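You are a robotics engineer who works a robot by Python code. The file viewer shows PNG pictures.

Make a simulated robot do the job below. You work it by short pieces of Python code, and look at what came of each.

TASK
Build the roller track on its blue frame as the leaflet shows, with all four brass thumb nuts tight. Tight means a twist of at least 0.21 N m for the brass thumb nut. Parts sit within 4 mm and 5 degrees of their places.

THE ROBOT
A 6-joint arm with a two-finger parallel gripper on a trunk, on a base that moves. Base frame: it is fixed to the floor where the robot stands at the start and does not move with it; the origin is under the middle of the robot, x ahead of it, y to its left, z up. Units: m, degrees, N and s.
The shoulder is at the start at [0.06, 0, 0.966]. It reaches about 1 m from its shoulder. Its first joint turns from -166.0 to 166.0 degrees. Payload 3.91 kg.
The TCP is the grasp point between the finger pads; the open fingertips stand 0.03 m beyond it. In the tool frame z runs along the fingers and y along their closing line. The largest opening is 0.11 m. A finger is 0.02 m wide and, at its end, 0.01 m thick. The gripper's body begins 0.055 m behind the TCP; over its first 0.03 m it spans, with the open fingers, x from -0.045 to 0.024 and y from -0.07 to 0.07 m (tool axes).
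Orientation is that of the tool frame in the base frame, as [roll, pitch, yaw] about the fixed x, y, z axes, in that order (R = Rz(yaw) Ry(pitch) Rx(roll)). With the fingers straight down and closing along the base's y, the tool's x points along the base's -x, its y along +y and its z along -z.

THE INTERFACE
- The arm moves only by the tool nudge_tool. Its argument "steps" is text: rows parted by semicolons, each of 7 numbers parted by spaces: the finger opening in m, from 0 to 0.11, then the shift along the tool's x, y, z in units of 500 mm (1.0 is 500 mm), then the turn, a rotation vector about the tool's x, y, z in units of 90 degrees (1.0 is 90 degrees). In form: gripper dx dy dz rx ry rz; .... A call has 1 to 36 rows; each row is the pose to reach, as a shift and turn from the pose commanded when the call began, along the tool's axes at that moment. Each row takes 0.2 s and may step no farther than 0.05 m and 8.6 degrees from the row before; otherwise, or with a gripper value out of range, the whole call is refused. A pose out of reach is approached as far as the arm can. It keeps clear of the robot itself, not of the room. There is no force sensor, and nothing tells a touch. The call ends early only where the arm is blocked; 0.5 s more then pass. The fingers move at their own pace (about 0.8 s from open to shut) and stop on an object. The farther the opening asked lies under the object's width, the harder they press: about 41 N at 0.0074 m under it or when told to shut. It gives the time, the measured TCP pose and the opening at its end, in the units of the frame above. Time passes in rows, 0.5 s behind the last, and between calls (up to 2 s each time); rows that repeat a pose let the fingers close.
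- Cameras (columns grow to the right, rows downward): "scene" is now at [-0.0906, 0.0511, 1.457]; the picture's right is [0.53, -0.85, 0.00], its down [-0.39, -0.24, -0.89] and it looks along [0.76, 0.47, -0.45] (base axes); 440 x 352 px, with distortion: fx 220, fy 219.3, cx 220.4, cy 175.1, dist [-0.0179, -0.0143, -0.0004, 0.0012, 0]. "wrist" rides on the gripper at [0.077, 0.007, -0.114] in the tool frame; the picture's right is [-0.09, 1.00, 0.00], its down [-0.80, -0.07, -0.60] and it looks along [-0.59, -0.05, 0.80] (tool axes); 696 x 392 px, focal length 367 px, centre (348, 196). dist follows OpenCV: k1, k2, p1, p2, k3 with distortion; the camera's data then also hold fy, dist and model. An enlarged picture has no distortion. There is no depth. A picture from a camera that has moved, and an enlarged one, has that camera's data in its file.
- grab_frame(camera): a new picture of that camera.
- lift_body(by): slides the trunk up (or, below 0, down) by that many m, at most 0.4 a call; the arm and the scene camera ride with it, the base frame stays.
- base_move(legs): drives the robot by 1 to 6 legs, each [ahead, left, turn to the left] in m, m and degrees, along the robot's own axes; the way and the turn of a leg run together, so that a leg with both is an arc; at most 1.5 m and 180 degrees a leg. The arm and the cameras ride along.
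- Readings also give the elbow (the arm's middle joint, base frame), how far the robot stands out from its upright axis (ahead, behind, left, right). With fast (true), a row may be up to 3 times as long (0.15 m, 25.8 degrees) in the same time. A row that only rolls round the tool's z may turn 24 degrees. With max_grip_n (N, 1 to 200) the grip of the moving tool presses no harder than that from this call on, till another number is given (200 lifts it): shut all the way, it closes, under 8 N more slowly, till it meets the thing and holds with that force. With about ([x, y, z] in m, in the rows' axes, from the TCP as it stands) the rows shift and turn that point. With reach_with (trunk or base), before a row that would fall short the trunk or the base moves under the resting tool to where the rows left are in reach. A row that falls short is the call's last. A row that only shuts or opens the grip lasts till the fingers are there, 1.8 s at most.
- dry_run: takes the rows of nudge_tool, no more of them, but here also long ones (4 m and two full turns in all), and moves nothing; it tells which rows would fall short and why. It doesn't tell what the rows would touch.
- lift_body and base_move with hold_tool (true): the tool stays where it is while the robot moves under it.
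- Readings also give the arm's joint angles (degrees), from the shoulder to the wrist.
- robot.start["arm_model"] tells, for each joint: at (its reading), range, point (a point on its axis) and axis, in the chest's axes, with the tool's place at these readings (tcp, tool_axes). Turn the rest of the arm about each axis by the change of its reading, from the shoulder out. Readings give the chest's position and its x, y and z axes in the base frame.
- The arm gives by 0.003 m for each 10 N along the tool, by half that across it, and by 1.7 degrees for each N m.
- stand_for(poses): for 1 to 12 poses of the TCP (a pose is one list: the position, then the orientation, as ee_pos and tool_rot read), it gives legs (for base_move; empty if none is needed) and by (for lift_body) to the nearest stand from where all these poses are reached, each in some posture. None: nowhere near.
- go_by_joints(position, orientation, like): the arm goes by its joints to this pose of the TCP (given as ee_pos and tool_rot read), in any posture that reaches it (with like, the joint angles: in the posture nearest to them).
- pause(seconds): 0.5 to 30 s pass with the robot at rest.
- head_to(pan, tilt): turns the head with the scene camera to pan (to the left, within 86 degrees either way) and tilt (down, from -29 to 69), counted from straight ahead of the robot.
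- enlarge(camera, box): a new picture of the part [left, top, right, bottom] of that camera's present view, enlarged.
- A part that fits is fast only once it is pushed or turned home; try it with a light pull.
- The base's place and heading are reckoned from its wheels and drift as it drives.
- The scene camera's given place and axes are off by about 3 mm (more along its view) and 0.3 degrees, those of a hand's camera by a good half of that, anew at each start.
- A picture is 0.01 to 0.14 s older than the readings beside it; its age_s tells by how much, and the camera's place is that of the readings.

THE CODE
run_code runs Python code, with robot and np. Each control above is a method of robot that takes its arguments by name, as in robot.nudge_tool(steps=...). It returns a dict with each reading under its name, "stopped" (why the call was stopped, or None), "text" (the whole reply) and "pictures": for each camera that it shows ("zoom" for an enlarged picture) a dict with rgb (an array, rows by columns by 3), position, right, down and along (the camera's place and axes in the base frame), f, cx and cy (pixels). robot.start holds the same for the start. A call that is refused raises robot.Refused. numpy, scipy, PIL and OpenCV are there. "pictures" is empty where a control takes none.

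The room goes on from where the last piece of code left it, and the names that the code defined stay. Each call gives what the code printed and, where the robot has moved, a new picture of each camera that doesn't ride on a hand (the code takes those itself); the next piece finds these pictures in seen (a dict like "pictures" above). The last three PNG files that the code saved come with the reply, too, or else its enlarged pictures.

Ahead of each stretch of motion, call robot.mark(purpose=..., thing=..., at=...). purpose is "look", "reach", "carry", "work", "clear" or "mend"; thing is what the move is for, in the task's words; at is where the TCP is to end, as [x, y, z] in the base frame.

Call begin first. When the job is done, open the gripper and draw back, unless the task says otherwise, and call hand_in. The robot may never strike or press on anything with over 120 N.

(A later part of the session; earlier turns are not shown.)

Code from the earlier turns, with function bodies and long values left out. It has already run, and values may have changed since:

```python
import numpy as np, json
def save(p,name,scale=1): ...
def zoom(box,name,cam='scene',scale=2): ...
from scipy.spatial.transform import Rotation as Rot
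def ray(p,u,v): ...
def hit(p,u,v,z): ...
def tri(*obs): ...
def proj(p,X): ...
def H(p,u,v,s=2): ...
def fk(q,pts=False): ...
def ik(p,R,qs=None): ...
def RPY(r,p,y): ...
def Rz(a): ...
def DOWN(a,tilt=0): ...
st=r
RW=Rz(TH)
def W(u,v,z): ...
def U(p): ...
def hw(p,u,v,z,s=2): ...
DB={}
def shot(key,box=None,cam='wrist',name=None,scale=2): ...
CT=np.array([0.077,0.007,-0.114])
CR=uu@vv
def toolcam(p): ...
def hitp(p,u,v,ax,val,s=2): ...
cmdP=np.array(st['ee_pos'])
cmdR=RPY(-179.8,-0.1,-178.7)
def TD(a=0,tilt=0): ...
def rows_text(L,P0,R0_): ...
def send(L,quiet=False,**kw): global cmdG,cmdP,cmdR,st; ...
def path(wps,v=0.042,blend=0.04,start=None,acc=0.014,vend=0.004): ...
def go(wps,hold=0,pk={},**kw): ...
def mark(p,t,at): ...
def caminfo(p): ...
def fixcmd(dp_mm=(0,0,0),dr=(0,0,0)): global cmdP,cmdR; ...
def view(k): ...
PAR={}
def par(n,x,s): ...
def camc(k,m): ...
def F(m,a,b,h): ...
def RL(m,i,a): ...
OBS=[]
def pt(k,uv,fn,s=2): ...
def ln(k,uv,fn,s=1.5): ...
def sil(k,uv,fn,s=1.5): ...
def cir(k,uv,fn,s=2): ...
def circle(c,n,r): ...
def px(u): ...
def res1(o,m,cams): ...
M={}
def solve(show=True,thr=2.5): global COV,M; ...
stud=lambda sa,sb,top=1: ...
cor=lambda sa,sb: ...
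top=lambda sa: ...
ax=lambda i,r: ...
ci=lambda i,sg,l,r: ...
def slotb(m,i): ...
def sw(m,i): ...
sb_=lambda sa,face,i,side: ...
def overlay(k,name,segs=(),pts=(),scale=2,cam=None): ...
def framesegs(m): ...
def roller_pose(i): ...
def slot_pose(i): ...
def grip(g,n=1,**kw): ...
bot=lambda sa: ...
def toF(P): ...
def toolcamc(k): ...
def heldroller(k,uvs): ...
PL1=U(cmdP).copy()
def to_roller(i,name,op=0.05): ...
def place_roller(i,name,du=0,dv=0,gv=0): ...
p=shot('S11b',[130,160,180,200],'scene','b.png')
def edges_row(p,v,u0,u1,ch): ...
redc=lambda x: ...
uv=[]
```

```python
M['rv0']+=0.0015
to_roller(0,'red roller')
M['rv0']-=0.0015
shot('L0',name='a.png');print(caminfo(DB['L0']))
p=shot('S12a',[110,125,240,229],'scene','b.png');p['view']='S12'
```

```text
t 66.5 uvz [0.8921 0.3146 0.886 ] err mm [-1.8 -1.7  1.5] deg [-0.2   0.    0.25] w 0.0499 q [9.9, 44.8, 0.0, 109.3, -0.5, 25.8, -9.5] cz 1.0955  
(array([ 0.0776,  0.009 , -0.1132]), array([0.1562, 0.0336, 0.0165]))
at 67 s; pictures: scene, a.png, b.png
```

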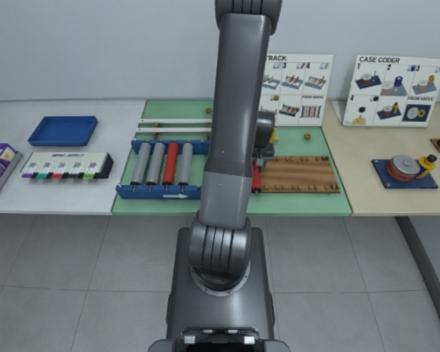

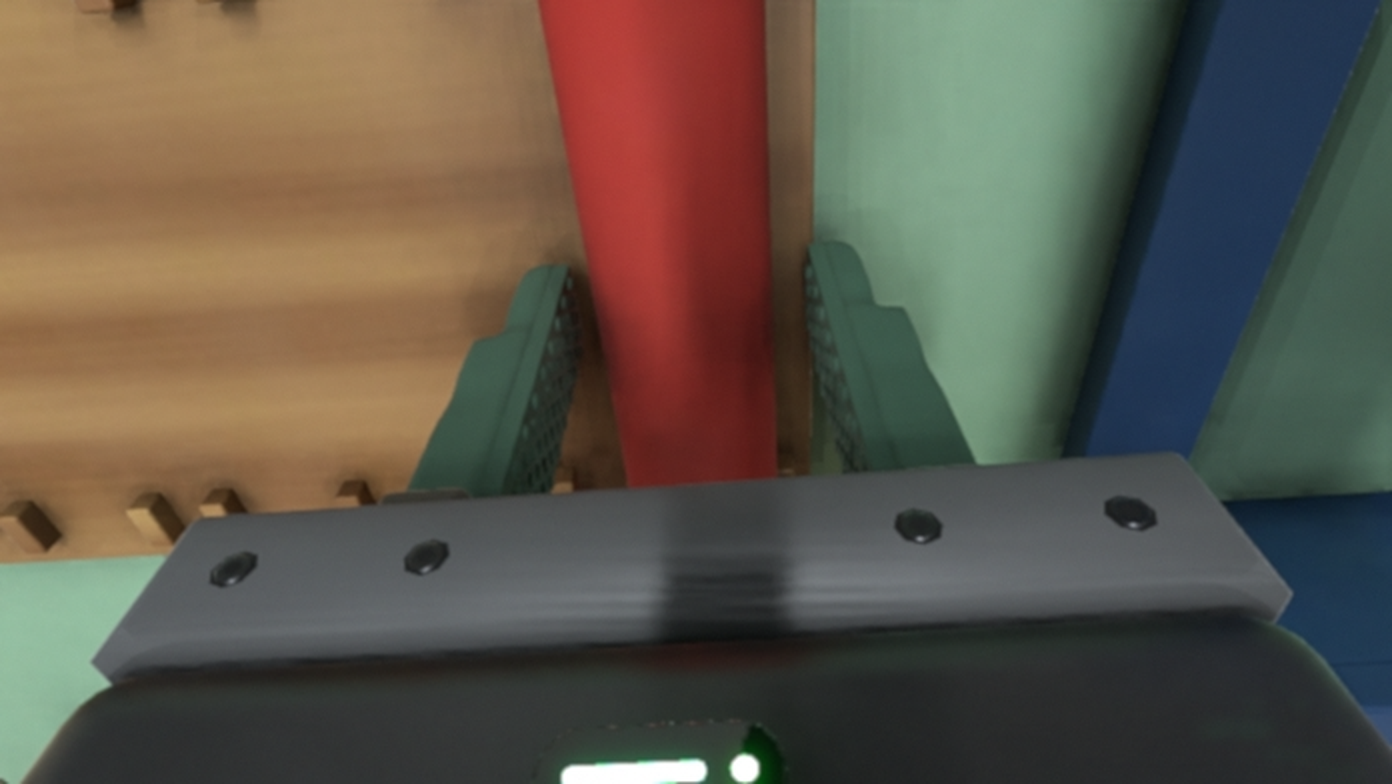

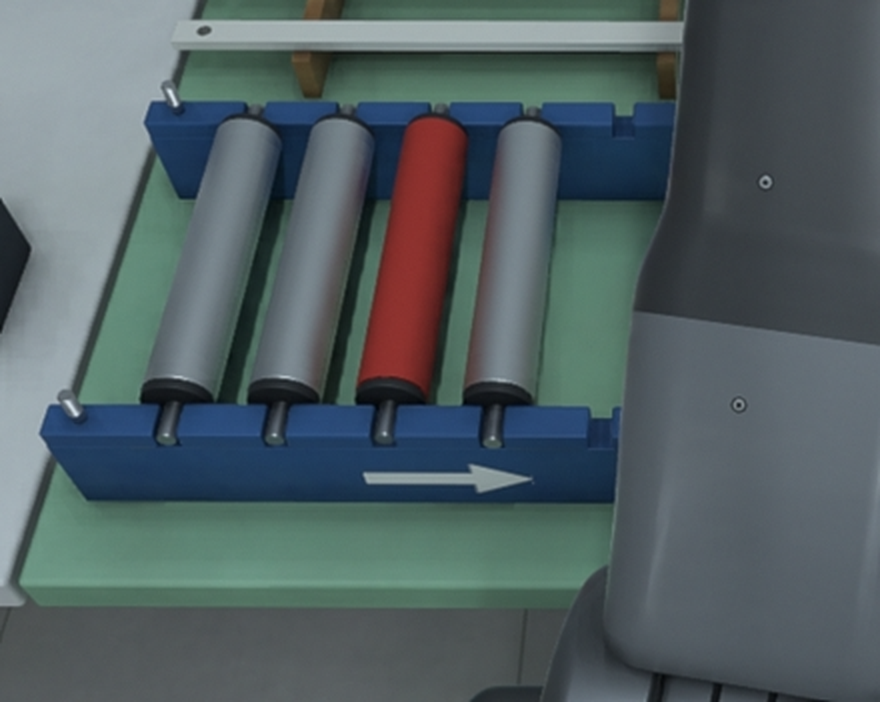

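```python
c=camc('S5b',M);zs=M['zt']+M['H']-M['D']+M['r']
print('roller1 tip',toF(hit(c,*px((541,441)),zs)),-M['Lp'])
place_roller(5,'red roller',du=-0.0008,dv=0.0003,gv=-0.001)
shot('M0',name='a.png');print(caminfo(DB['M0']))
uv=[]
for v in (3,30,60,90,115,200,220,236):
    for a,b in ((265,325),(380,400)): uv.append((2*edges_row(DB['M0'],v,a,b,redc)+0.5,2*v+0.5))
print(heldroller('M0',uv))
```

```text
roller1 tip [-0.1184  0.1404  0.0621] -0.1184585253615821
t 67.4 uvz [0.8933 0.3138 0.8844] err mm [-0.6 -1.5 -0.1] deg [-0.1   0.1   0.25] w 0.037 q [10.1, 45.0, 0.0, 109.0, -0.3, 26.0, -9.8] cz 1.0955  
t 71.1 uvz [0.8969 0.521  0.9208] err mm [0.3 0.8 0.6] deg [-0.2  0.   0.2] w 0.037 q [-21.6, 38.8, 0.0, 111.1, -0.4, 30.2, 21.9] cz 1.0958  
(array([ 0.078 ,  0.0078, -0.1145]), array([0.1843, 0.0705, 0.0352]))
(array([ 0.0622, 22.6441]), array([0.0804, 1.2968]), array([ 0.03,  0.09, -0.01, -0.08,  0.04, -0.05, -0.07,  0.09,  0.04,
       -0.08, -0.2 , -0.06,  0.02,  0.1 ,  0.13, -0.03]))
at 71 s; pictures: scene, a.png
```

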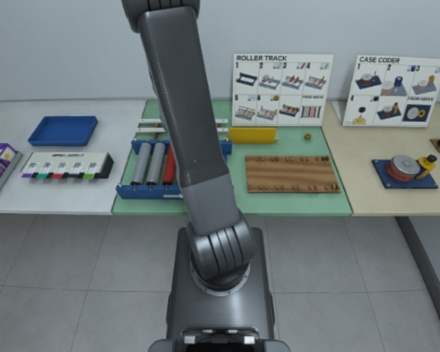

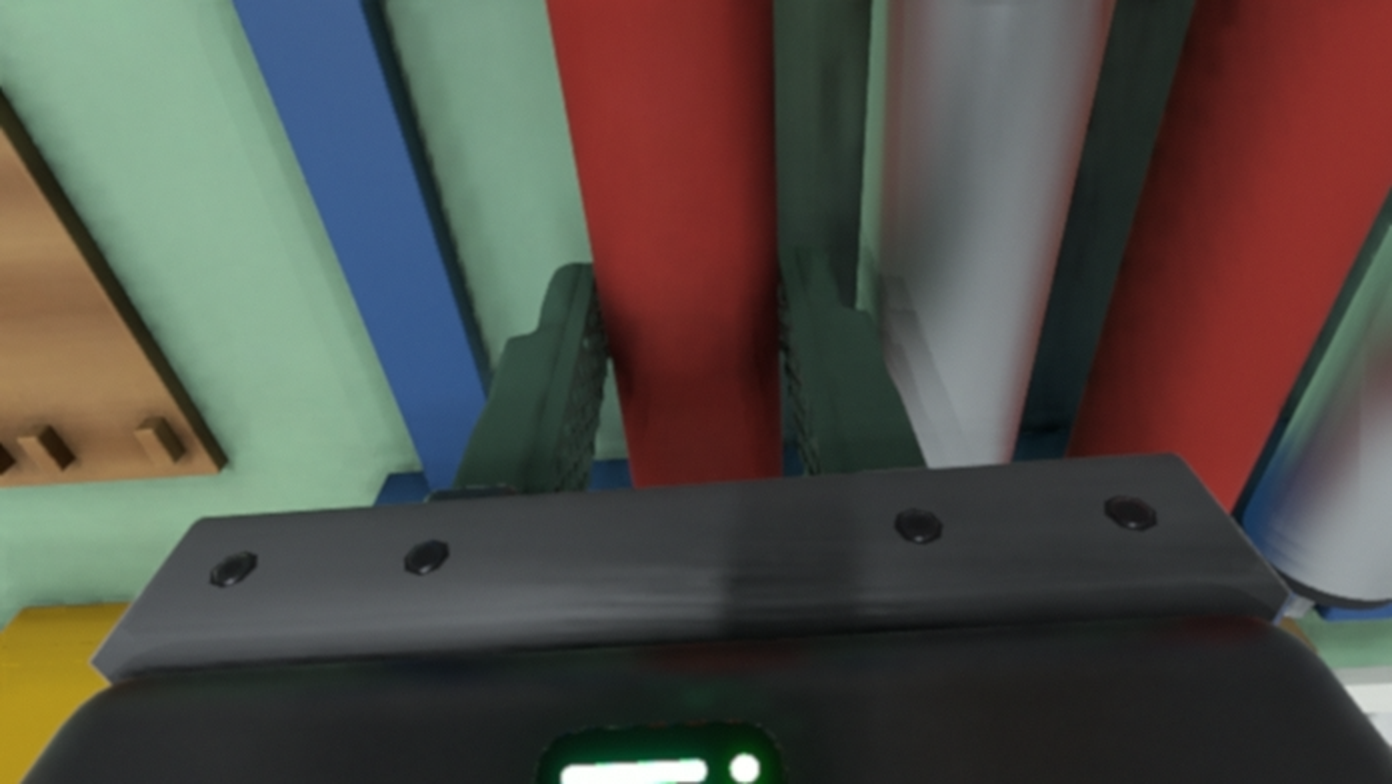

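```python
p=shot('S13a',[222,112,290,166],'scene','a.png');p['view']='S13'
p=shot('S13b',[110,110,200,205],'scene','b.png');p['view']='S13'
save(DB['zJ'],'c.png',2)
```

```text
at 71 s; pictures: a.png, b.png, c.png
```

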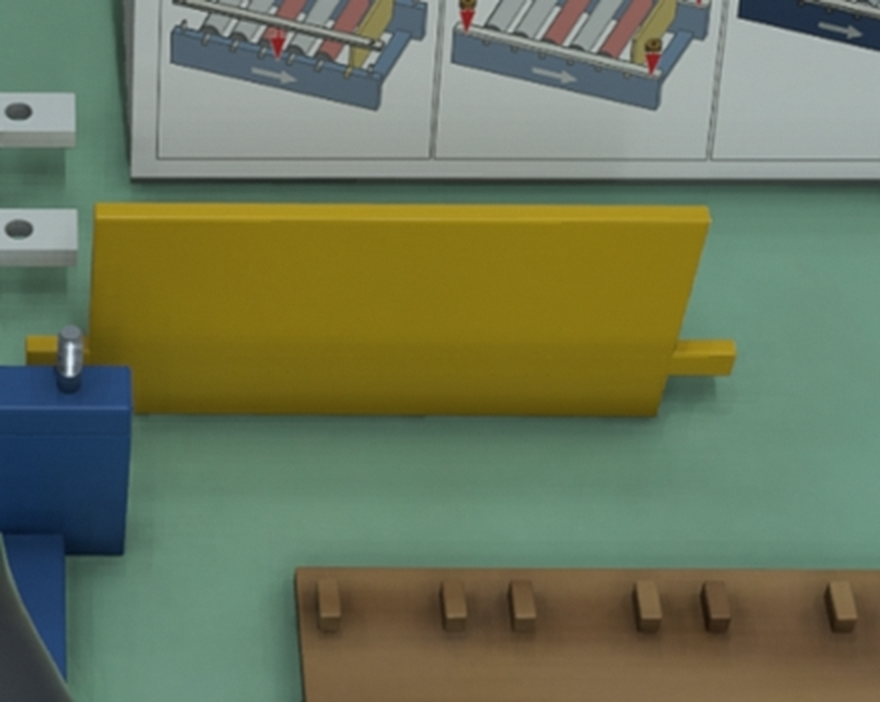

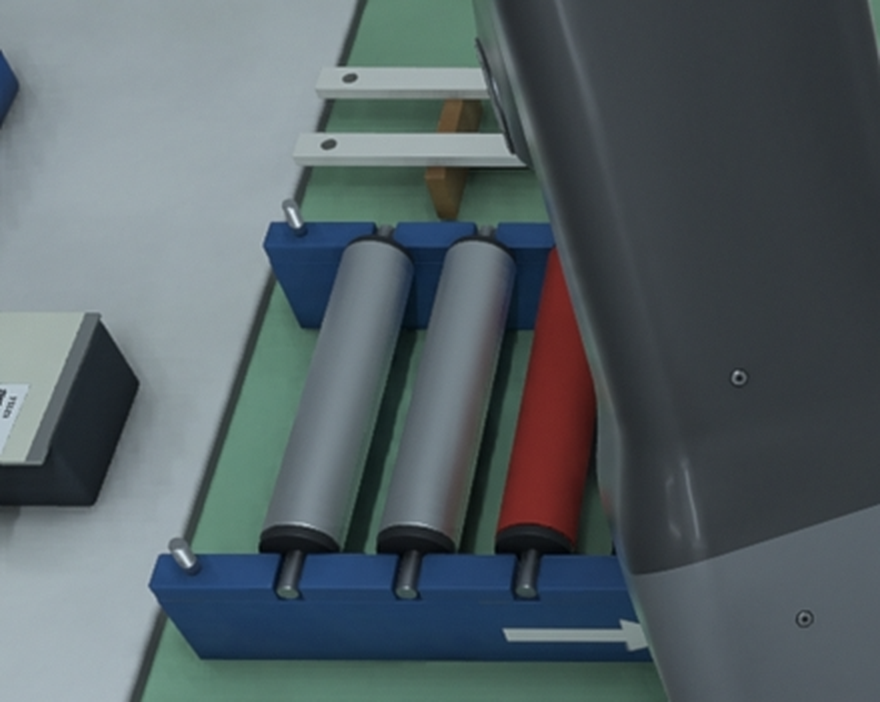

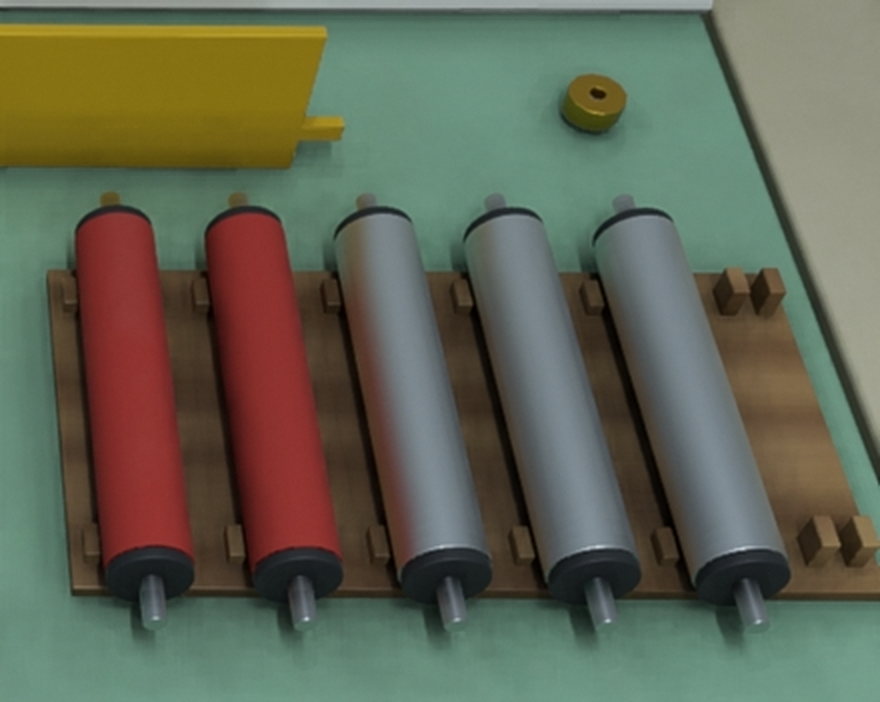

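```python
pt('S13a',(71,333),stud(1,-1),1.5);pt('S13a',(124,555),cor(1,-1),2.5);ln('S13a',(110,367),top(1));pt('S13b',(179,544),stud(-1,1),1.5);pt('S13b',(289,205),stud(1,1),1.5);pt('S13b',(200,658),cor(-1,1),2.5)
for n,x,s in [('pu',1.063,.02),('pv',0.312,.02),('py',0,.03),('Wp',0.097,.01),('Hp',0.085,.02),('Tp',0.008,.003),('tb',0.025,.01),('tH',0.01,.005),('Lt',0.118,.01)]: par(n,x,s)
def SP(m,a,b,h): c,s=np.cos(m['py']),np.sin(m['py']);return np.array([m['pu']+c*a-s*b,m['pv']+s*a+c*b,m['zt']+h])
def spp(face,b,sb,h): return lambda m:SP(m,face*m['Tp']/2,sb*m[b],{'0':0,'top':m['Hp'],'tb':m['tb'],'tt':m['tb']+m['tH']}[h])
for k,uv,a in [('S13a',(657,416),(-1,'Wp',-1,'0')),('S13a',(709,207),(1,'Wp',-1,'top')),('S13a',(96,203),(1,'Wp',1,'top')),('S13a',(95,219),(-1,'Wp',1,'top')),('S13a',(710,222),(-1,'Wp',-1,'top')),('S13a',(734,341),(1,'Lt',-1,'tt')),('S13a',(732,375),(-1,'Lt',-1,'tb')),('S13a',(26,336),(1,'Lt',1,'tt')),
   ('C4',(569,662),(-1,'Wp',-1,'0')),('C4',(408,759),(-1,'Lt',-1,'tb')),('A2',(107,123),(-1,'Wp',1,'0')),('A2',(123,140),(-1,'Lt',1,'tb')),('A2',(141,166),(1,'Lt',1,'tb')),('A2',(117,184),(1,'Lt',1,'tt')),('zJ',(292,167),(-1,'Wp',-1,'0'))]: pt(k,uv,spp(*a),2.5)
ln('C4',(1380,610),lambda m:(SP(m,-m['Tp']/2,-.1,0),SP(m,-m['Tp']/2,.1,0)),2)
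# strips
for i,u in enumerate((1.105,1.165)): par(f'ku{i}',u,.02);par(f'kv{i}',0.621,.02);par(f'ky{i}',0,.03)
par('kz',0.877,.02);par('Bh',0.1856,.003)
def KP(m,i,a,b,h=0): c,s=np.cos(m[f'ky{i}']),np.sin(m[f'ky{i}']);return np.array([m[f'ku{i}']+c*a-s*b,m[f'kv{i}']+s*a+c*b,m['kz']+h])
hole=lambda i,sb:(lambda m:KP(m,i,0,sb*m['Bh']))
for k,uv,i,sb in [('zH',(466,419),0,-1),('zH',(465,309),1,-1),('A2',(188,339),0,-1),('A2',(329,535),1,-1),('A1',(1217,486),0,1),('A1',(1267,653),1,1),('C6',(1299,538),0,1),('C6',(1186,713),1,1),('S3a',(265,260),0,1),('S3a',(290,181),1,1),('S13a',(19,229),0,-1),('S13a',(18,111),1,-1),('S13b',(328,145),0,1),('S13b',(349,78),1,1)]: pt(k,uv,hole(i,sb),1.5)
# nuts
for i,(u,v) in enumerate([(1.096,0.055),(1.15,0.459),(1.28,0.506),(1.11,0.35)]): par(f'nu{i}',u,.03);par(f'nv{i}',v,.03)
par('Hn',0.016,.005)
nut=lambda i:(lambda m:np.array([m[f'nu{i}'],m[f'nv{i}'],m['zt']+m['Hn']]))
for k,uv,i in [('zJ',(598,93),0),('zH',(404,388),1),('zH',(289,173),2),('A2',(434,430),1),('A2',(3,359),3),('A1',(334,701),1),('A1',(2,648),3)]: pt(k,uv,nut(i),2)
solve(show=['f','zt','w','p','Wp','Hp','Tp','t','Lt','k','Bh','Bs','n','Hn'])
```

```text
cost 137.98956058493127 n 302
big ('D0', 's', (574, 10)) [-12.]
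fu=894.6±1.5, fv=604.6±1.4, fy=-4.2±1.8, zt=834.8±1.6, p=56.2±0.1, Bs=185.4±0.3, wt0=0.1±1.3, wr0=-2.6±1.5, wt1=-0.3±1.3, wr1=2.6±1.4, wt2=-0.9±1.3, wr2=1.3±1.6, pu=1061.5±1.7, pv=312.1±1.6, py=-6.7±3.3, Wp=97.9±0.3, Hp=88.4±0.7, Tp=6.9±0.5, tb=20.2±0.5, tH=9.2±0.7, Lt=118.8±0.4, ku0=1104.6±1.6, kv0=618.4±1.6, ky0=-4.6±2.2, ku1=1164.6±1.7, kv1=618.2±1.6, ky1=-4.4±2.3, kz=877.5±1.6, Bh=184.9±0.3, nu0=1094.3±2.6, nv0=53.4±2.2, nu1=1148.9±1.8, nv1=456.5±1.8, nu2=1279.1±2.6, nv2=504.4±2.0, nu3=1111.8±1.8, nv3=353.3±2.0, Hn=16.7±1.0
at 71 s; pictures: none, as the robot has not moved
```

```python
mark('clear','red roller',np.r_[cmdP[:2],1.02]);grip(0.047,quiet=True)
GS=W(M['pu'],M['pv'],0.918);RSg=TD(90+np.degrees(M['py']))
mark('reach','yellow stop',GS)
go([(np.r_[cmdP[:2],0.99],None,0.047,0.03),(np.r_[GS[:2],1.05],RSg,0.05),(np.r_[GS[:2],1.02],None,0.05)],pk=dict(blend=0.03))
shot('N0',name='a.png');print(caminfo(DB['N0']))
p=shot('S14a',[110,125,240,229],'scene','b.png');p['view']='S14'
```

```text
t 75.8 uvz [1.0632 0.3111 1.0194] err mm [ 1.7 -0.9 -0.6] deg [0.   0.4  0.39] w 0.0501 q [7.3, 43.1, 0.0, 76.0, -0.1, 61.1, -97.3] cz 1.0962  
(array([ 0.0744,  0.0065, -0.1134]), array([0.216 , 0.0793, 0.0467]))
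at 76 s; pictures: scene, a.png, b.png
```

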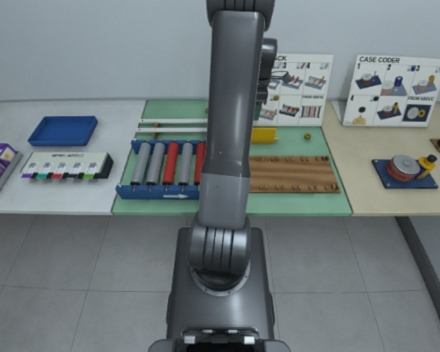

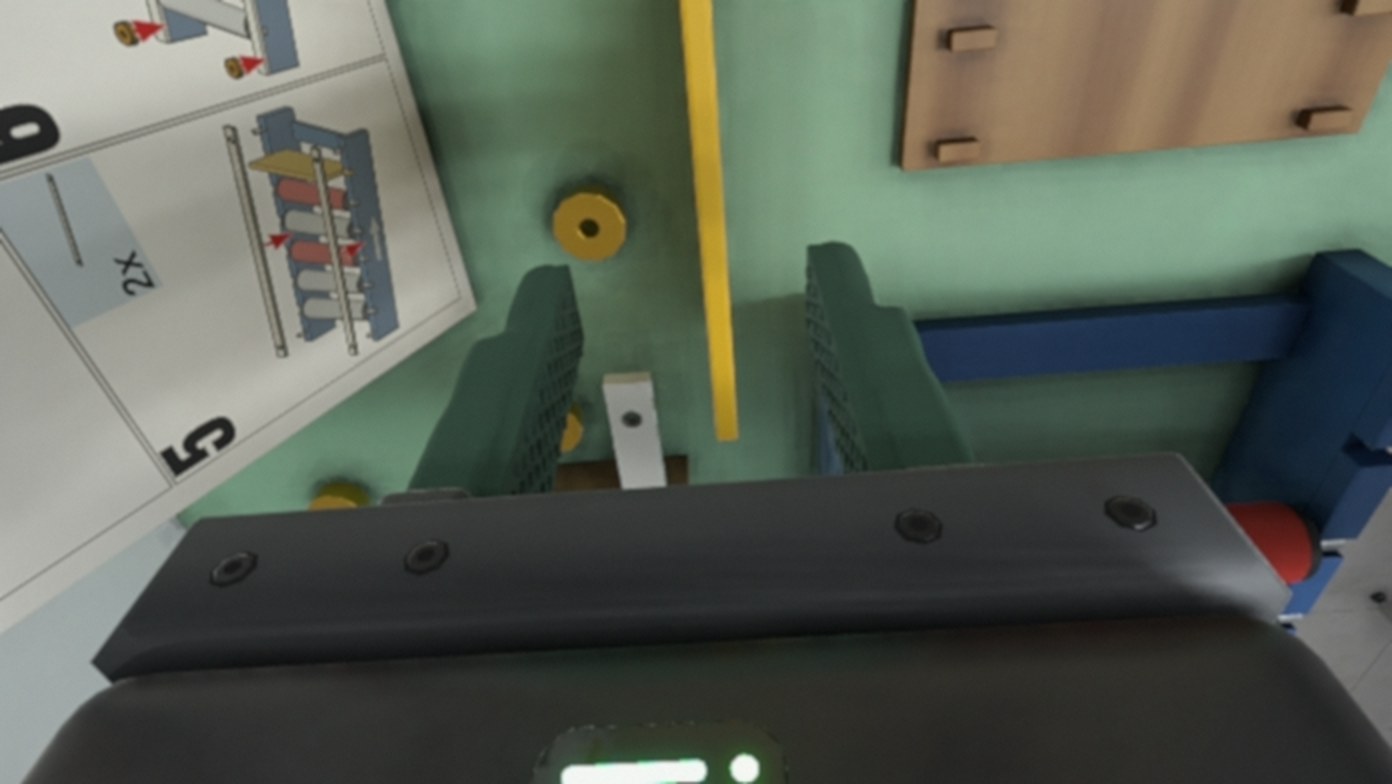

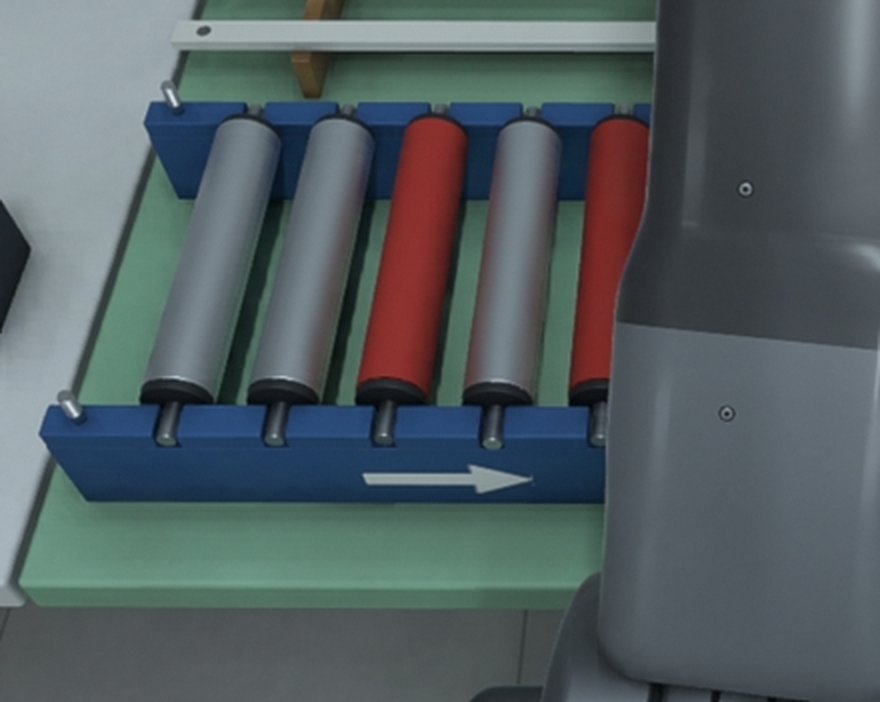

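```python
shot('N1',[260,0,480,124],name='a.png');shot('N2',[250,120,470,244],name='b.png');shot('N3',[540,110,696,320],name='c.png')
```

```text
at 76 s; pictures: a.png, b.png, c.png
```

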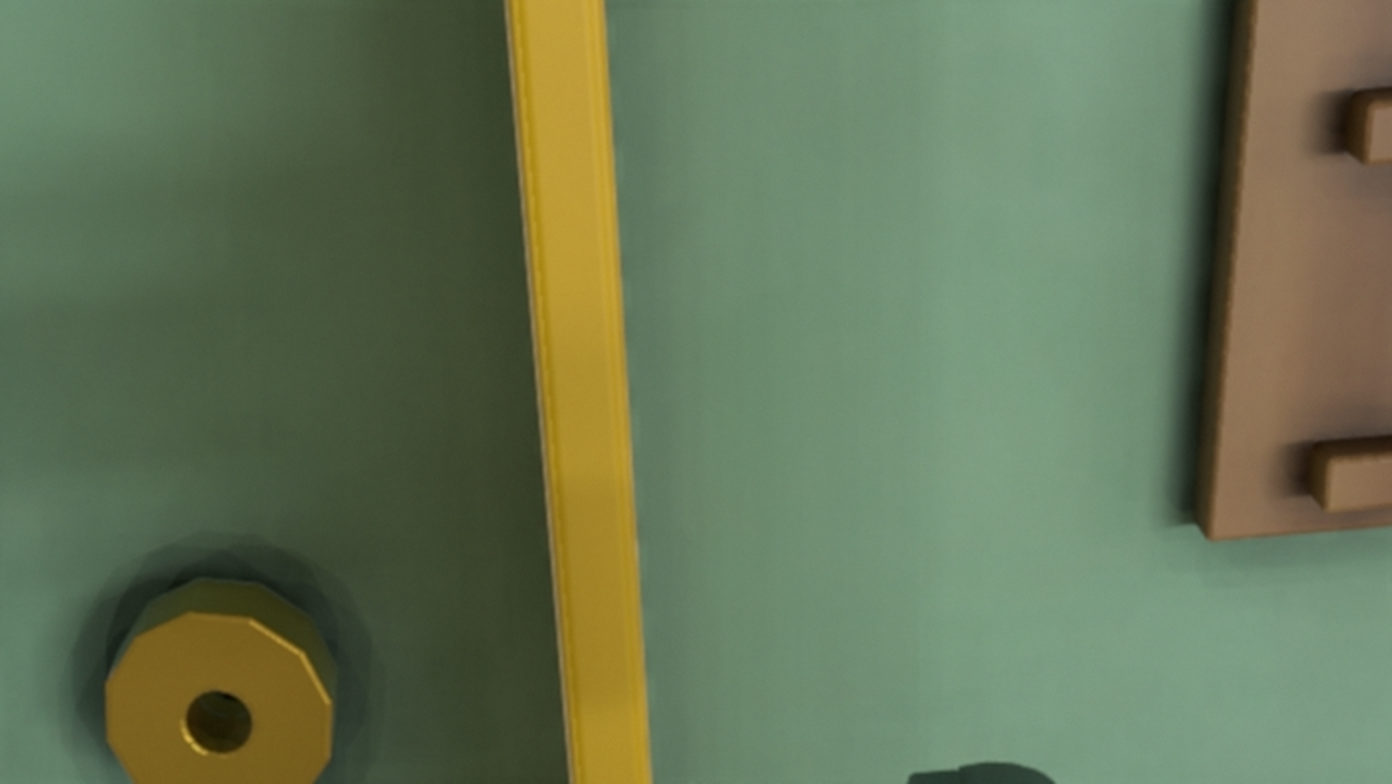

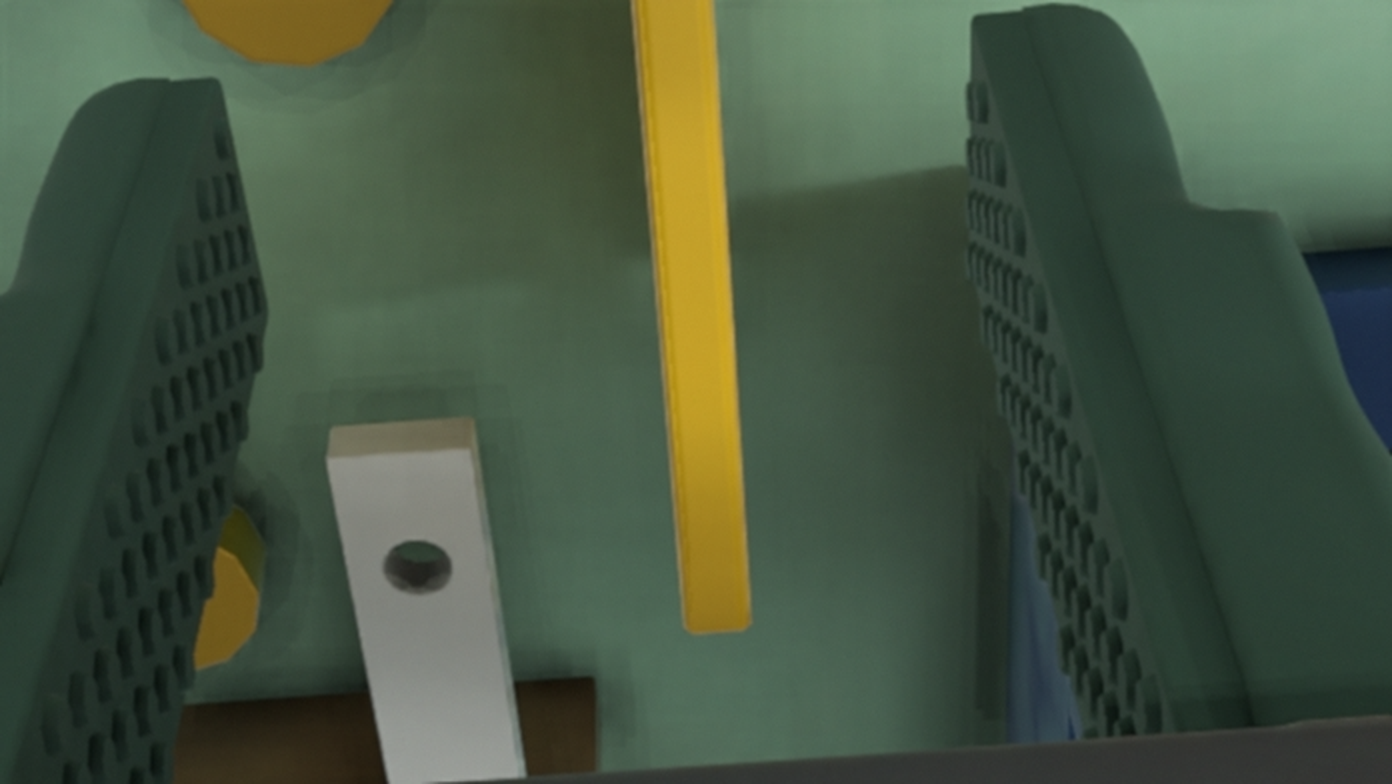

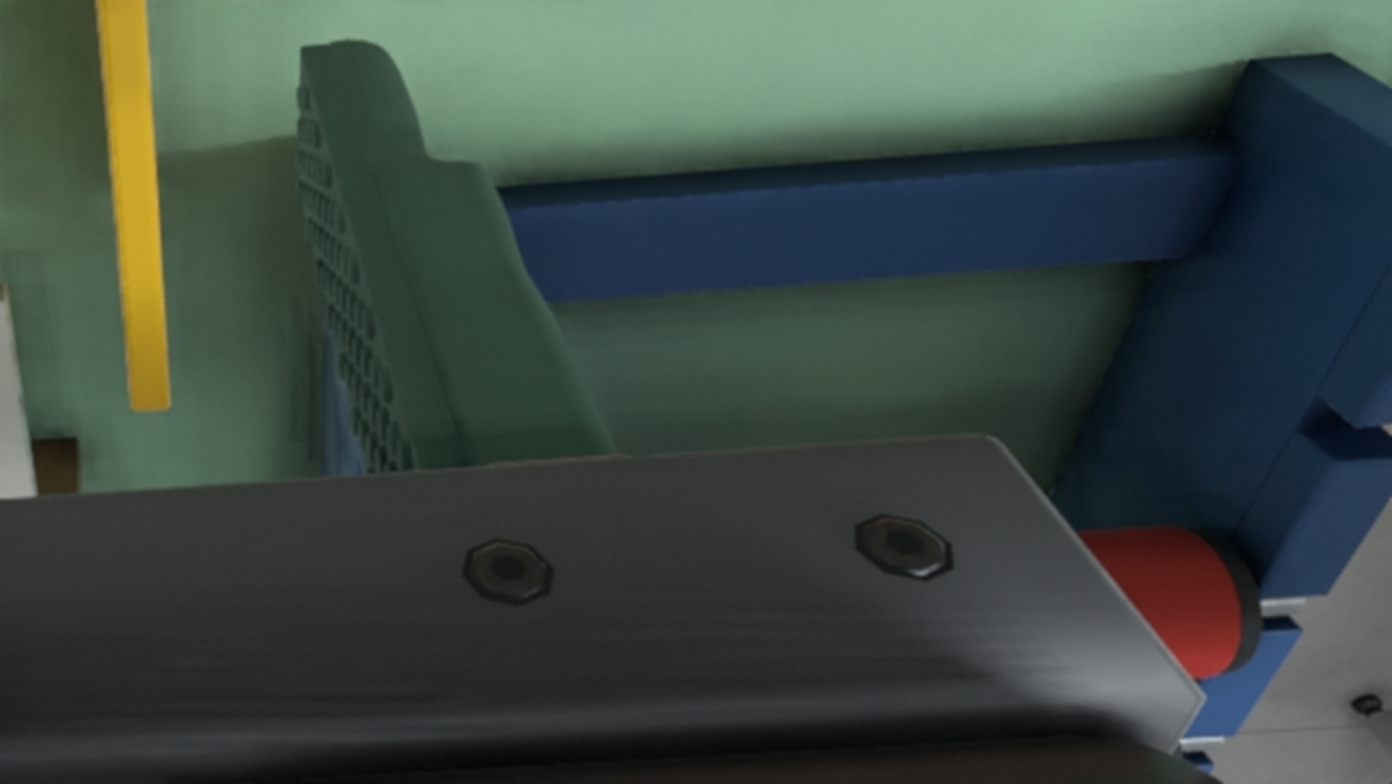

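```python
def recal():
    global CT,CR
    seenv={};
    for k,p in DB.items():
        if p['cam']=='wrist': seenv[tuple(p['position'])]=caminfo(p)
    t=np.array([v[0] for v in seenv.values()]);r=np.array([v[1] for v in seenv.values()])
    print(len(t),'mean',t.mean(0),'sd',t.std(0),r.mean(0),r.std(0))
    CT=t.mean(0);CR=Rot.from_rotvec(r.mean(0),degrees=True).as_matrix()@CR
recal()
def basecam(k):
    p=DB[k];Rc=np.array([p['right'],p['down'],p['along']]).T;a,_,b=np.linalg.svd(Rc);Rc=a@b;pos=np.array(p['position'])
    if p['cam']=='wrist':
        Rm=RPY(*p['st']['tool_rot']);R2=Rm@CR;p2=np.array(p['st']['ee_pos'])+Rm@CT
        Rc=Rc@Rot.from_rotvec(0.5*Rot.from_matrix(Rc.T@R2).as_rotvec()).as_matrix();pos=(pos+p2)/2
    return pos,Rc
BC={}
def camc(k,m):
    if k not in BC or BC[k][2] is not DB[k]: BC[k]=(*basecam(k),DB[k])
    pos,Rc,p=BC[k];c=p['cam'][0];vw=view(k)
    t=np.array([m[f'{c}t{j}']+m.get(f'{vw}_t{j}',0) for j in range(3)]);r=np.array([m[f'{c}r{j}']+m.get(f'{vw}_r{j}',0) for j in range(3)])
    R2=RW.T@Rc@Rot.from_rotvec(r).as_matrix()
    return dict(position=RW.T@(pos+Rc@t),right=R2[:,0],down=R2[:,1],along=R2[:,2],f=p['f'],cx=p['cx'],cy=p['cy'])
SIGV=(0.0006,0.08)
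for n in list(PAR):
    if '_t' in n: PAR[n]=(0,SIGV[0])
    if '_r' in n: PAR[n]=(0,np.radians(SIGV[1]))
OBS[:]=[o for o in OBS if (o[0],o[2])!=('D0',(574,10))]
sedge=lambda face:(lambda m:(SP(m,face*m['Tp']/2,-.1,m['Hp']-.0005),SP(m,face*m['Tp']/2,.1,m['Hp']-.0005)))
for k,uv,f_ in [('N1',(504,5),1),('N1',(568,780),1),('N1',(605,5),-1),('N1',(652,780),-1),('N2',(682,615),1),('N2',(751,615),-1)]: ln(k,uv,sedge(f_))
pt('N2',(718,633),spp(0,'Wp',1,'top'),2);pt('N1',(217,722),nut(3),2);pt('N2',(418,567),hole(0,-1),2)
pt('N3',(1333,53),cor(-1,-1),2.5);pt('N3',(1250,61),lambda m:F(m,-m['A']+m['T']/2,-m['L'],0),3);pt('N3',(1298,429),sb_(-1,1,6,1),3)
solve(show=['f','zt','w','p','Wp','Hp','Tp','t','Lt','k','Bh','Bs','n','Hn','b6','s6'])
def tcpvis(k):
    c=camc(k,M);Rc=np.array([c['right'],c['down'],c['along']]).T;tc=toolcamc(k);Rt=Rc@np.array([tc['right'],tc['down'],tc['along']])
    return c['position']-Rt@tc['position'],Rt
P_,R_=tcpvis('N0');print(P_,U(cmdP),Rot.from_matrix(R_@(RW.T@cmdR).T).as_rotvec(degrees=True))
t2=toolcamc('N2');print(hitp(t2,220.5,79.5,1,-0.025),hitp(t2,973.5,16.5,1,0.025))
t2=toolcamc('A2');t3=toolcamc('A3');print(hitp(t2,1310,350,1,-0.055),hitp(t3,317,97,1,0.055))
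c=camc('N1',M);zn=M['zt']+M['Hn']
print('nut dia',np.linalg.norm(hit(c,*px((106,705)),zn)-hit(c,*px((333,725)),zn)),'hole',np.linalg.norm(hit(c,*px((182,722)),zn)-hit(c,*px((252,722)),zn)))
c=camc('N2',M);print('strip w',np.linalg.norm(hit(c,*px((329,458)),M['kz'])-hit(c,*px((470,449)),M['kz'])),'hole',np.linalg.norm(hit(c,*px((384,568)),M['kz'])-hit(c,*px((452,566)),M['kz'])),hit(c,*px((400,454)),M['kz']))
Xe=hit(c,*px((400,454)),M['kz']);print('thick',M['kz']-hitp(c,400.5,423.5,1,Xe[1])[2])
```

```text
15 mean [ 0.0772  0.0074 -0.1141] sd [0.0013 0.0008 0.0009] [ 0.1463  0.0374 -0.0116] [0.104  0.069  0.0805]
cost 140.27547598445892 n 319
fu=891.8±0.6, fv=604.7±0.6, fy=-4.9±1.5, zt=835.1±1.5, p=56.1±0.1, Bs=185.2±0.2, wt0=-0.4±0.7, wr0=-1.2±1.3, wt1=-2.2±1.0, wr1=2.9±1.1, wt2=-2.3±1.2, wr2=1.6±1.3, s6=10.4±0.5, b6=-142.1±0.3, pu=1058.5±0.6, pv=312.4±0.7, py=-6.8±1.9, Wp=97.9±0.3, Hp=88.4±0.6, Tp=8.1±0.1, tb=20.3±0.5, tH=8.8±0.7, Lt=118.6±0.4, ku0=1101.9±0.6, kv0=618.3±0.6, ky0=-4.9±1.9, ku1=1161.9±0.6, kv1=618.1±0.7, ky1=-4.7±2.1, kz=877.3±1.5, Bh=184.9±0.3, nu0=1091.3±1.9, nv0=53.5±1.5, nu1=1146.1±0.8, nv1=456.4±0.8, nu2=1276.2±1.7, nv2=504.1±1.2, nu3=1109.3±0.7, nv3=352.9±0.7, Hn=16.1±0.6
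[1.0639 0.3123 1.019 ] [1.0615 0.3121 1.02  ] [-0.0347  0.3687  0.3976]
[ 0.0121 -0.025   0.0261] [0.0129 0.025  0.0249]
[ 0.0113 -0.055   0.028 ] [0.0112 0.055  0.0285]
nut dia 0.02926372606458489 hole 0.009070382325194326
strip w 0.019288250877806987 hole 0.009604348663876534 [1.1007 0.4136 0.8773]
thick 0.007411649583723867
at 76 s; pictures: none, as the robot has not moved
```

```python
dP=np.array([M['pu'],M['pv'],0.918])-P_
T=cmdP+RW@dP;RT=Rot.from_rotvec(W(0,-0.3,-0.35),degrees=True).as_matrix()@cmdR
mark('reach','yellow stop',T)
go([(T+[0,0,0.05],RT,0.03,0.025),(T,None,0.03,0.018)])
shot('O0',name='a.png');print(caminfo(DB['O0']))
```

```text
t 77.4 uvz [1.0558 0.3128 0.9169] err mm [-0.3  0.6 -2.1] deg [0.1  0.4  0.34] w 0.0298 q [7.3, 51.6, 0.0, 80.8, -0.1, 47.5, -96.8] cz 1.0962  
(array([ 0.0756,  0.0075, -0.1128]), array([0.108 , 0.1189, 0.1854]))
at 77 s; pictures: scene, a.png
```

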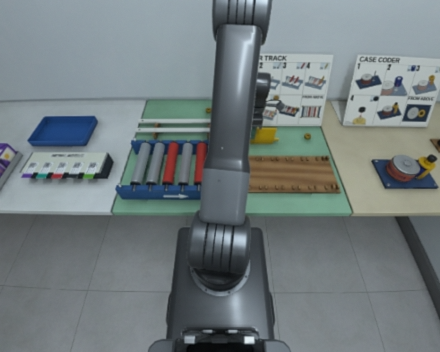

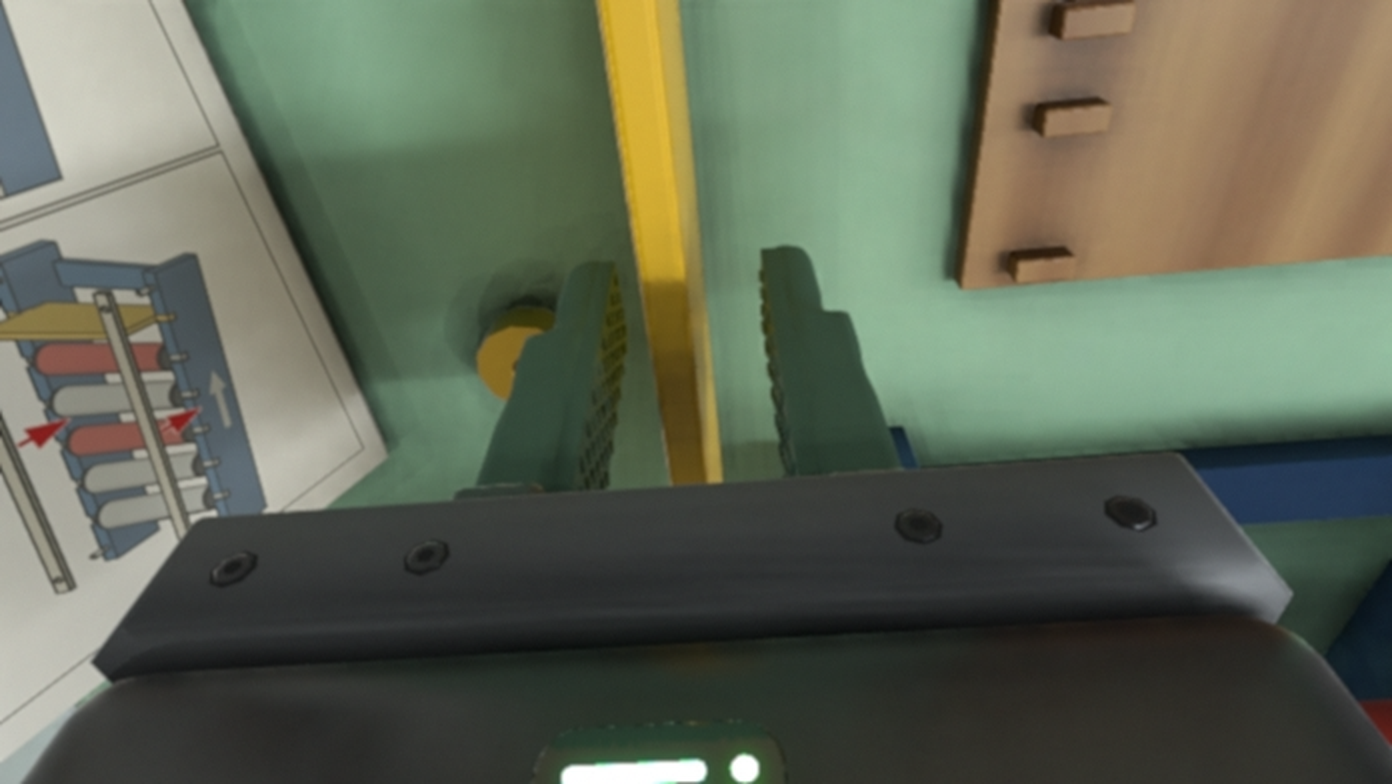

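```python
shot('O1',[250,0,450,250],name='a.png')
tc=toolcamc('O0')
for uv in [(595,5),(655,5),(670,480),(706,480)]: print(hitp(tc,uv[0]+.5,uv[1]+.5,2,-0.006))
```

```text
[ 0.0648 -0.007  -0.006 ]
[ 0.0641  0.0009 -0.006 ]
[-0.0215 -0.0064 -0.006 ]
[-0.0221  0.0008 -0.006 ]
at 77 s; pictures: a.png
```

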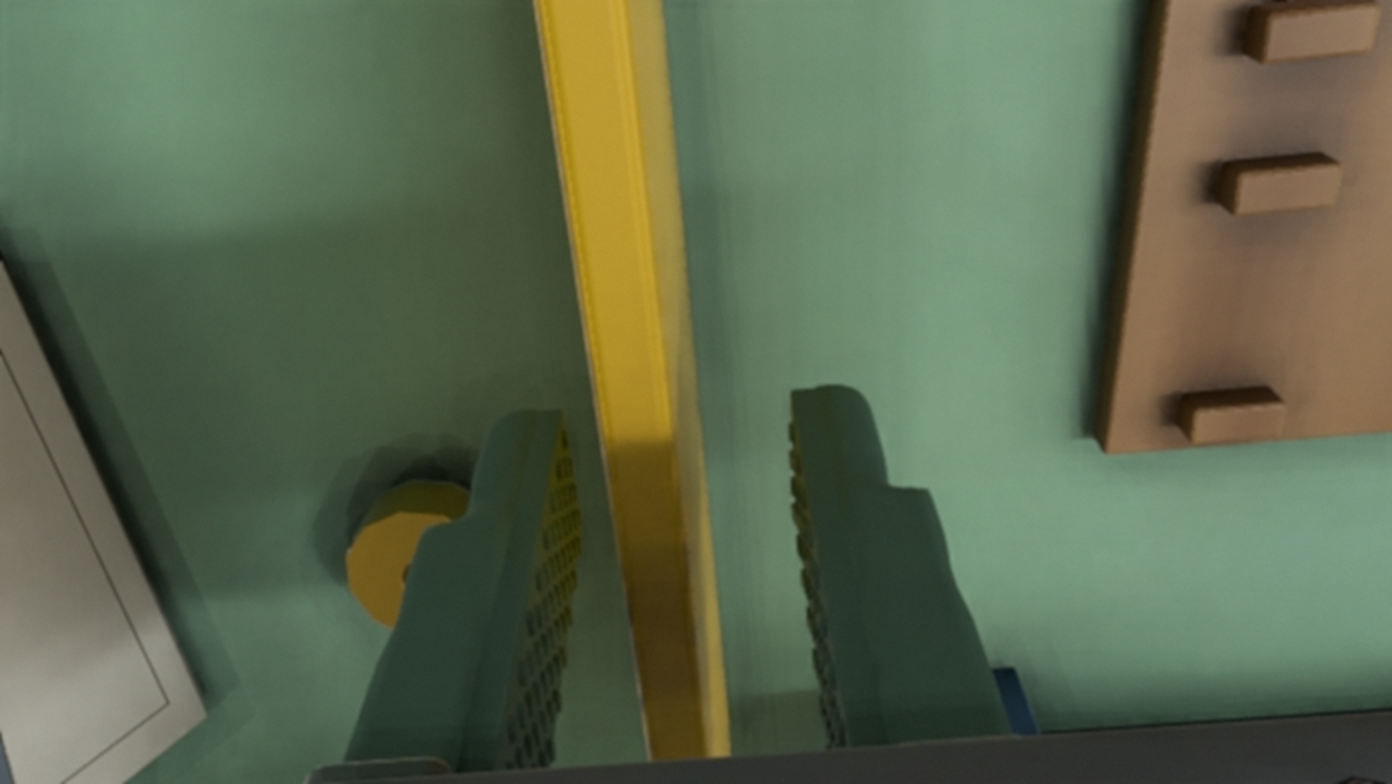

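```python
mark('reach','yellow stop',cmdP+W(0.003,0,0))
send([(cmdP+W(0.003,0,0),cmdR,0.012)]*2+[(cmdP+W(0.003,0,0),cmdR,0.0)]*3)
shot('P0',name='a.png');print(caminfo(DB['P0']))
```

```text
t 78.8 uvz [1.0594 0.3136 0.9185] err mm [ 0.2  1.4 -0.5] deg [-0.    0.    0.24] w 0.0077 q [7.3, 51.6, 0.0, 80.4, 0.0, 47.6, -96.8] cz 1.0961  
(array([ 0.0757,  0.0076, -0.1145]), array([ 0.0551, -0.022 ,  0.0198]))
at 79 s; pictures: scene, a.png
```

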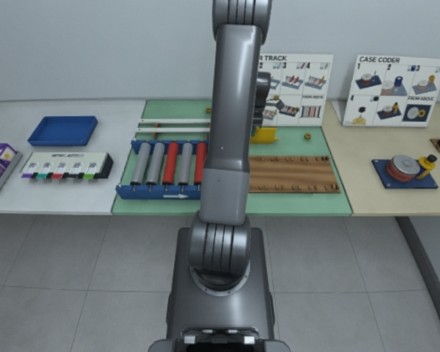

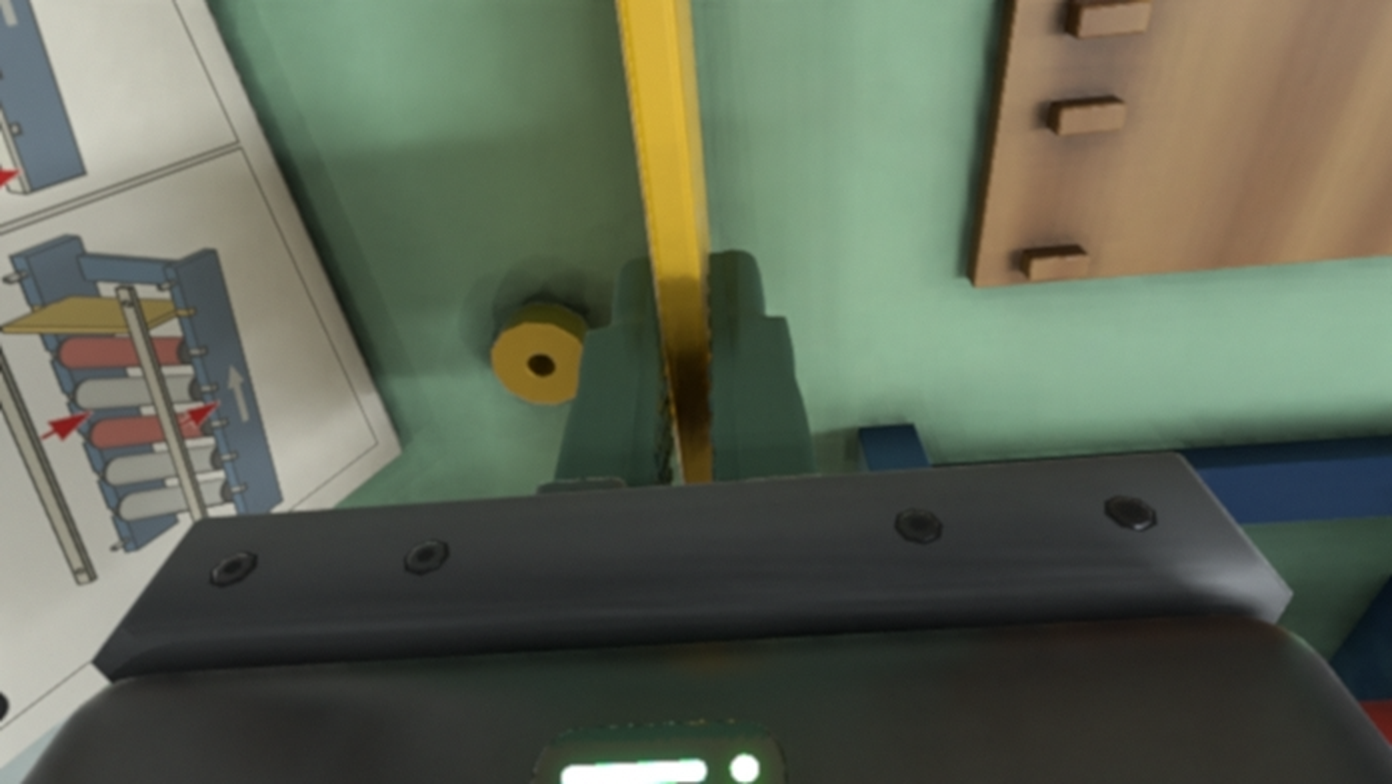

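```python
shot('P1',[240,130,480,265])
pt('P0',(541,364),nut(3),1.5);pt('P0',(915,424),cor(1,-1),2);pt('P0',(860,427),lambda m:F(m,m['A']+m['T']/2,-m['L'],0),2)
pt('O1',(1017,668),cor(1,-1),2.5)
for uv,f_ in [((535,5),1),((650,755),1),((628,5),-1),((673,440),-1)]: ln('O1',uv,sedge(f_),2.5)
solve(show=['f','zt','w','p','Hp','Tp','b6','s6'])
P_,R_=tcpvis('P0');print(P_,U(cmdP))
STOP_IN=R_.T@(SP(M,0,0,M['tb'])-P_);print('tab-bottom centre in tool',STOP_IN)
S6=F(M,0,M['b6'],M['H']-M['D']);print(S6)
R6=Rot.from_rotvec(W(0,-0.15,0),degrees=True).as_matrix()@TD(np.degrees(M['fy'])-0.15)
seat6=RW@S6-TD(0)@np.array([STOP_IN[0],0,STOP_IN[2]]);print(U(seat6))
hov=seat6+[0,0,0.0114+0.0203+0.010]+W(0.0008,0,0)
mark('carry','yellow stop',seat6)
go([(np.r_[cmdP[:2],1.04],None,None,0.03),(np.r_[hov[:2],1.05],R6,None),(hov,None,None,0.015)],pk=dict(blend=0.02))
shot('Q0',name='a.png');print(caminfo(DB['Q0']))
```

```text
cost 146.78383951129493 n 331
fu=891.6±0.5, fv=604.8±0.5, fy=-4.8±1.5, zt=835.2±1.5, p=56.1±0.1, wt0=-0.3±0.6, wr0=-1.2±1.3, wt1=-2.3±1.0, wr1=2.8±1.1, wt2=-2.4±1.2, wr2=1.5±1.3, s6=10.4±0.5, b6=-142.1±0.3, pu=1058.4±0.5, pv=312.5±0.6, py=-6.6±1.8, Hp=88.3±0.5, Tp=8.0±0.1
[1.0595 0.314  0.9183] [1.0591 0.3122 0.919 ]
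tab-bottom centre in tool [0.0015 0.0014 0.0629]
[0.8909 0.4627 0.8923]
[0.8924 0.4627 0.9552]
t 83.6 uvz [0.893  0.4628 0.9963] err mm [-0.2  0.1 -0.6] deg [-0.3   0.15  0.42] w 0.0077 q [-13.1, 27.2, 0.0, 110.6, -0.5, 42.2, 13.3] cz 1.0959  
(array([ 0.0773,  0.008 , -0.1133]), array([ 0.078 , -0.0578, -0.044 ]))
at 84 s; pictures: scene, a.png
```

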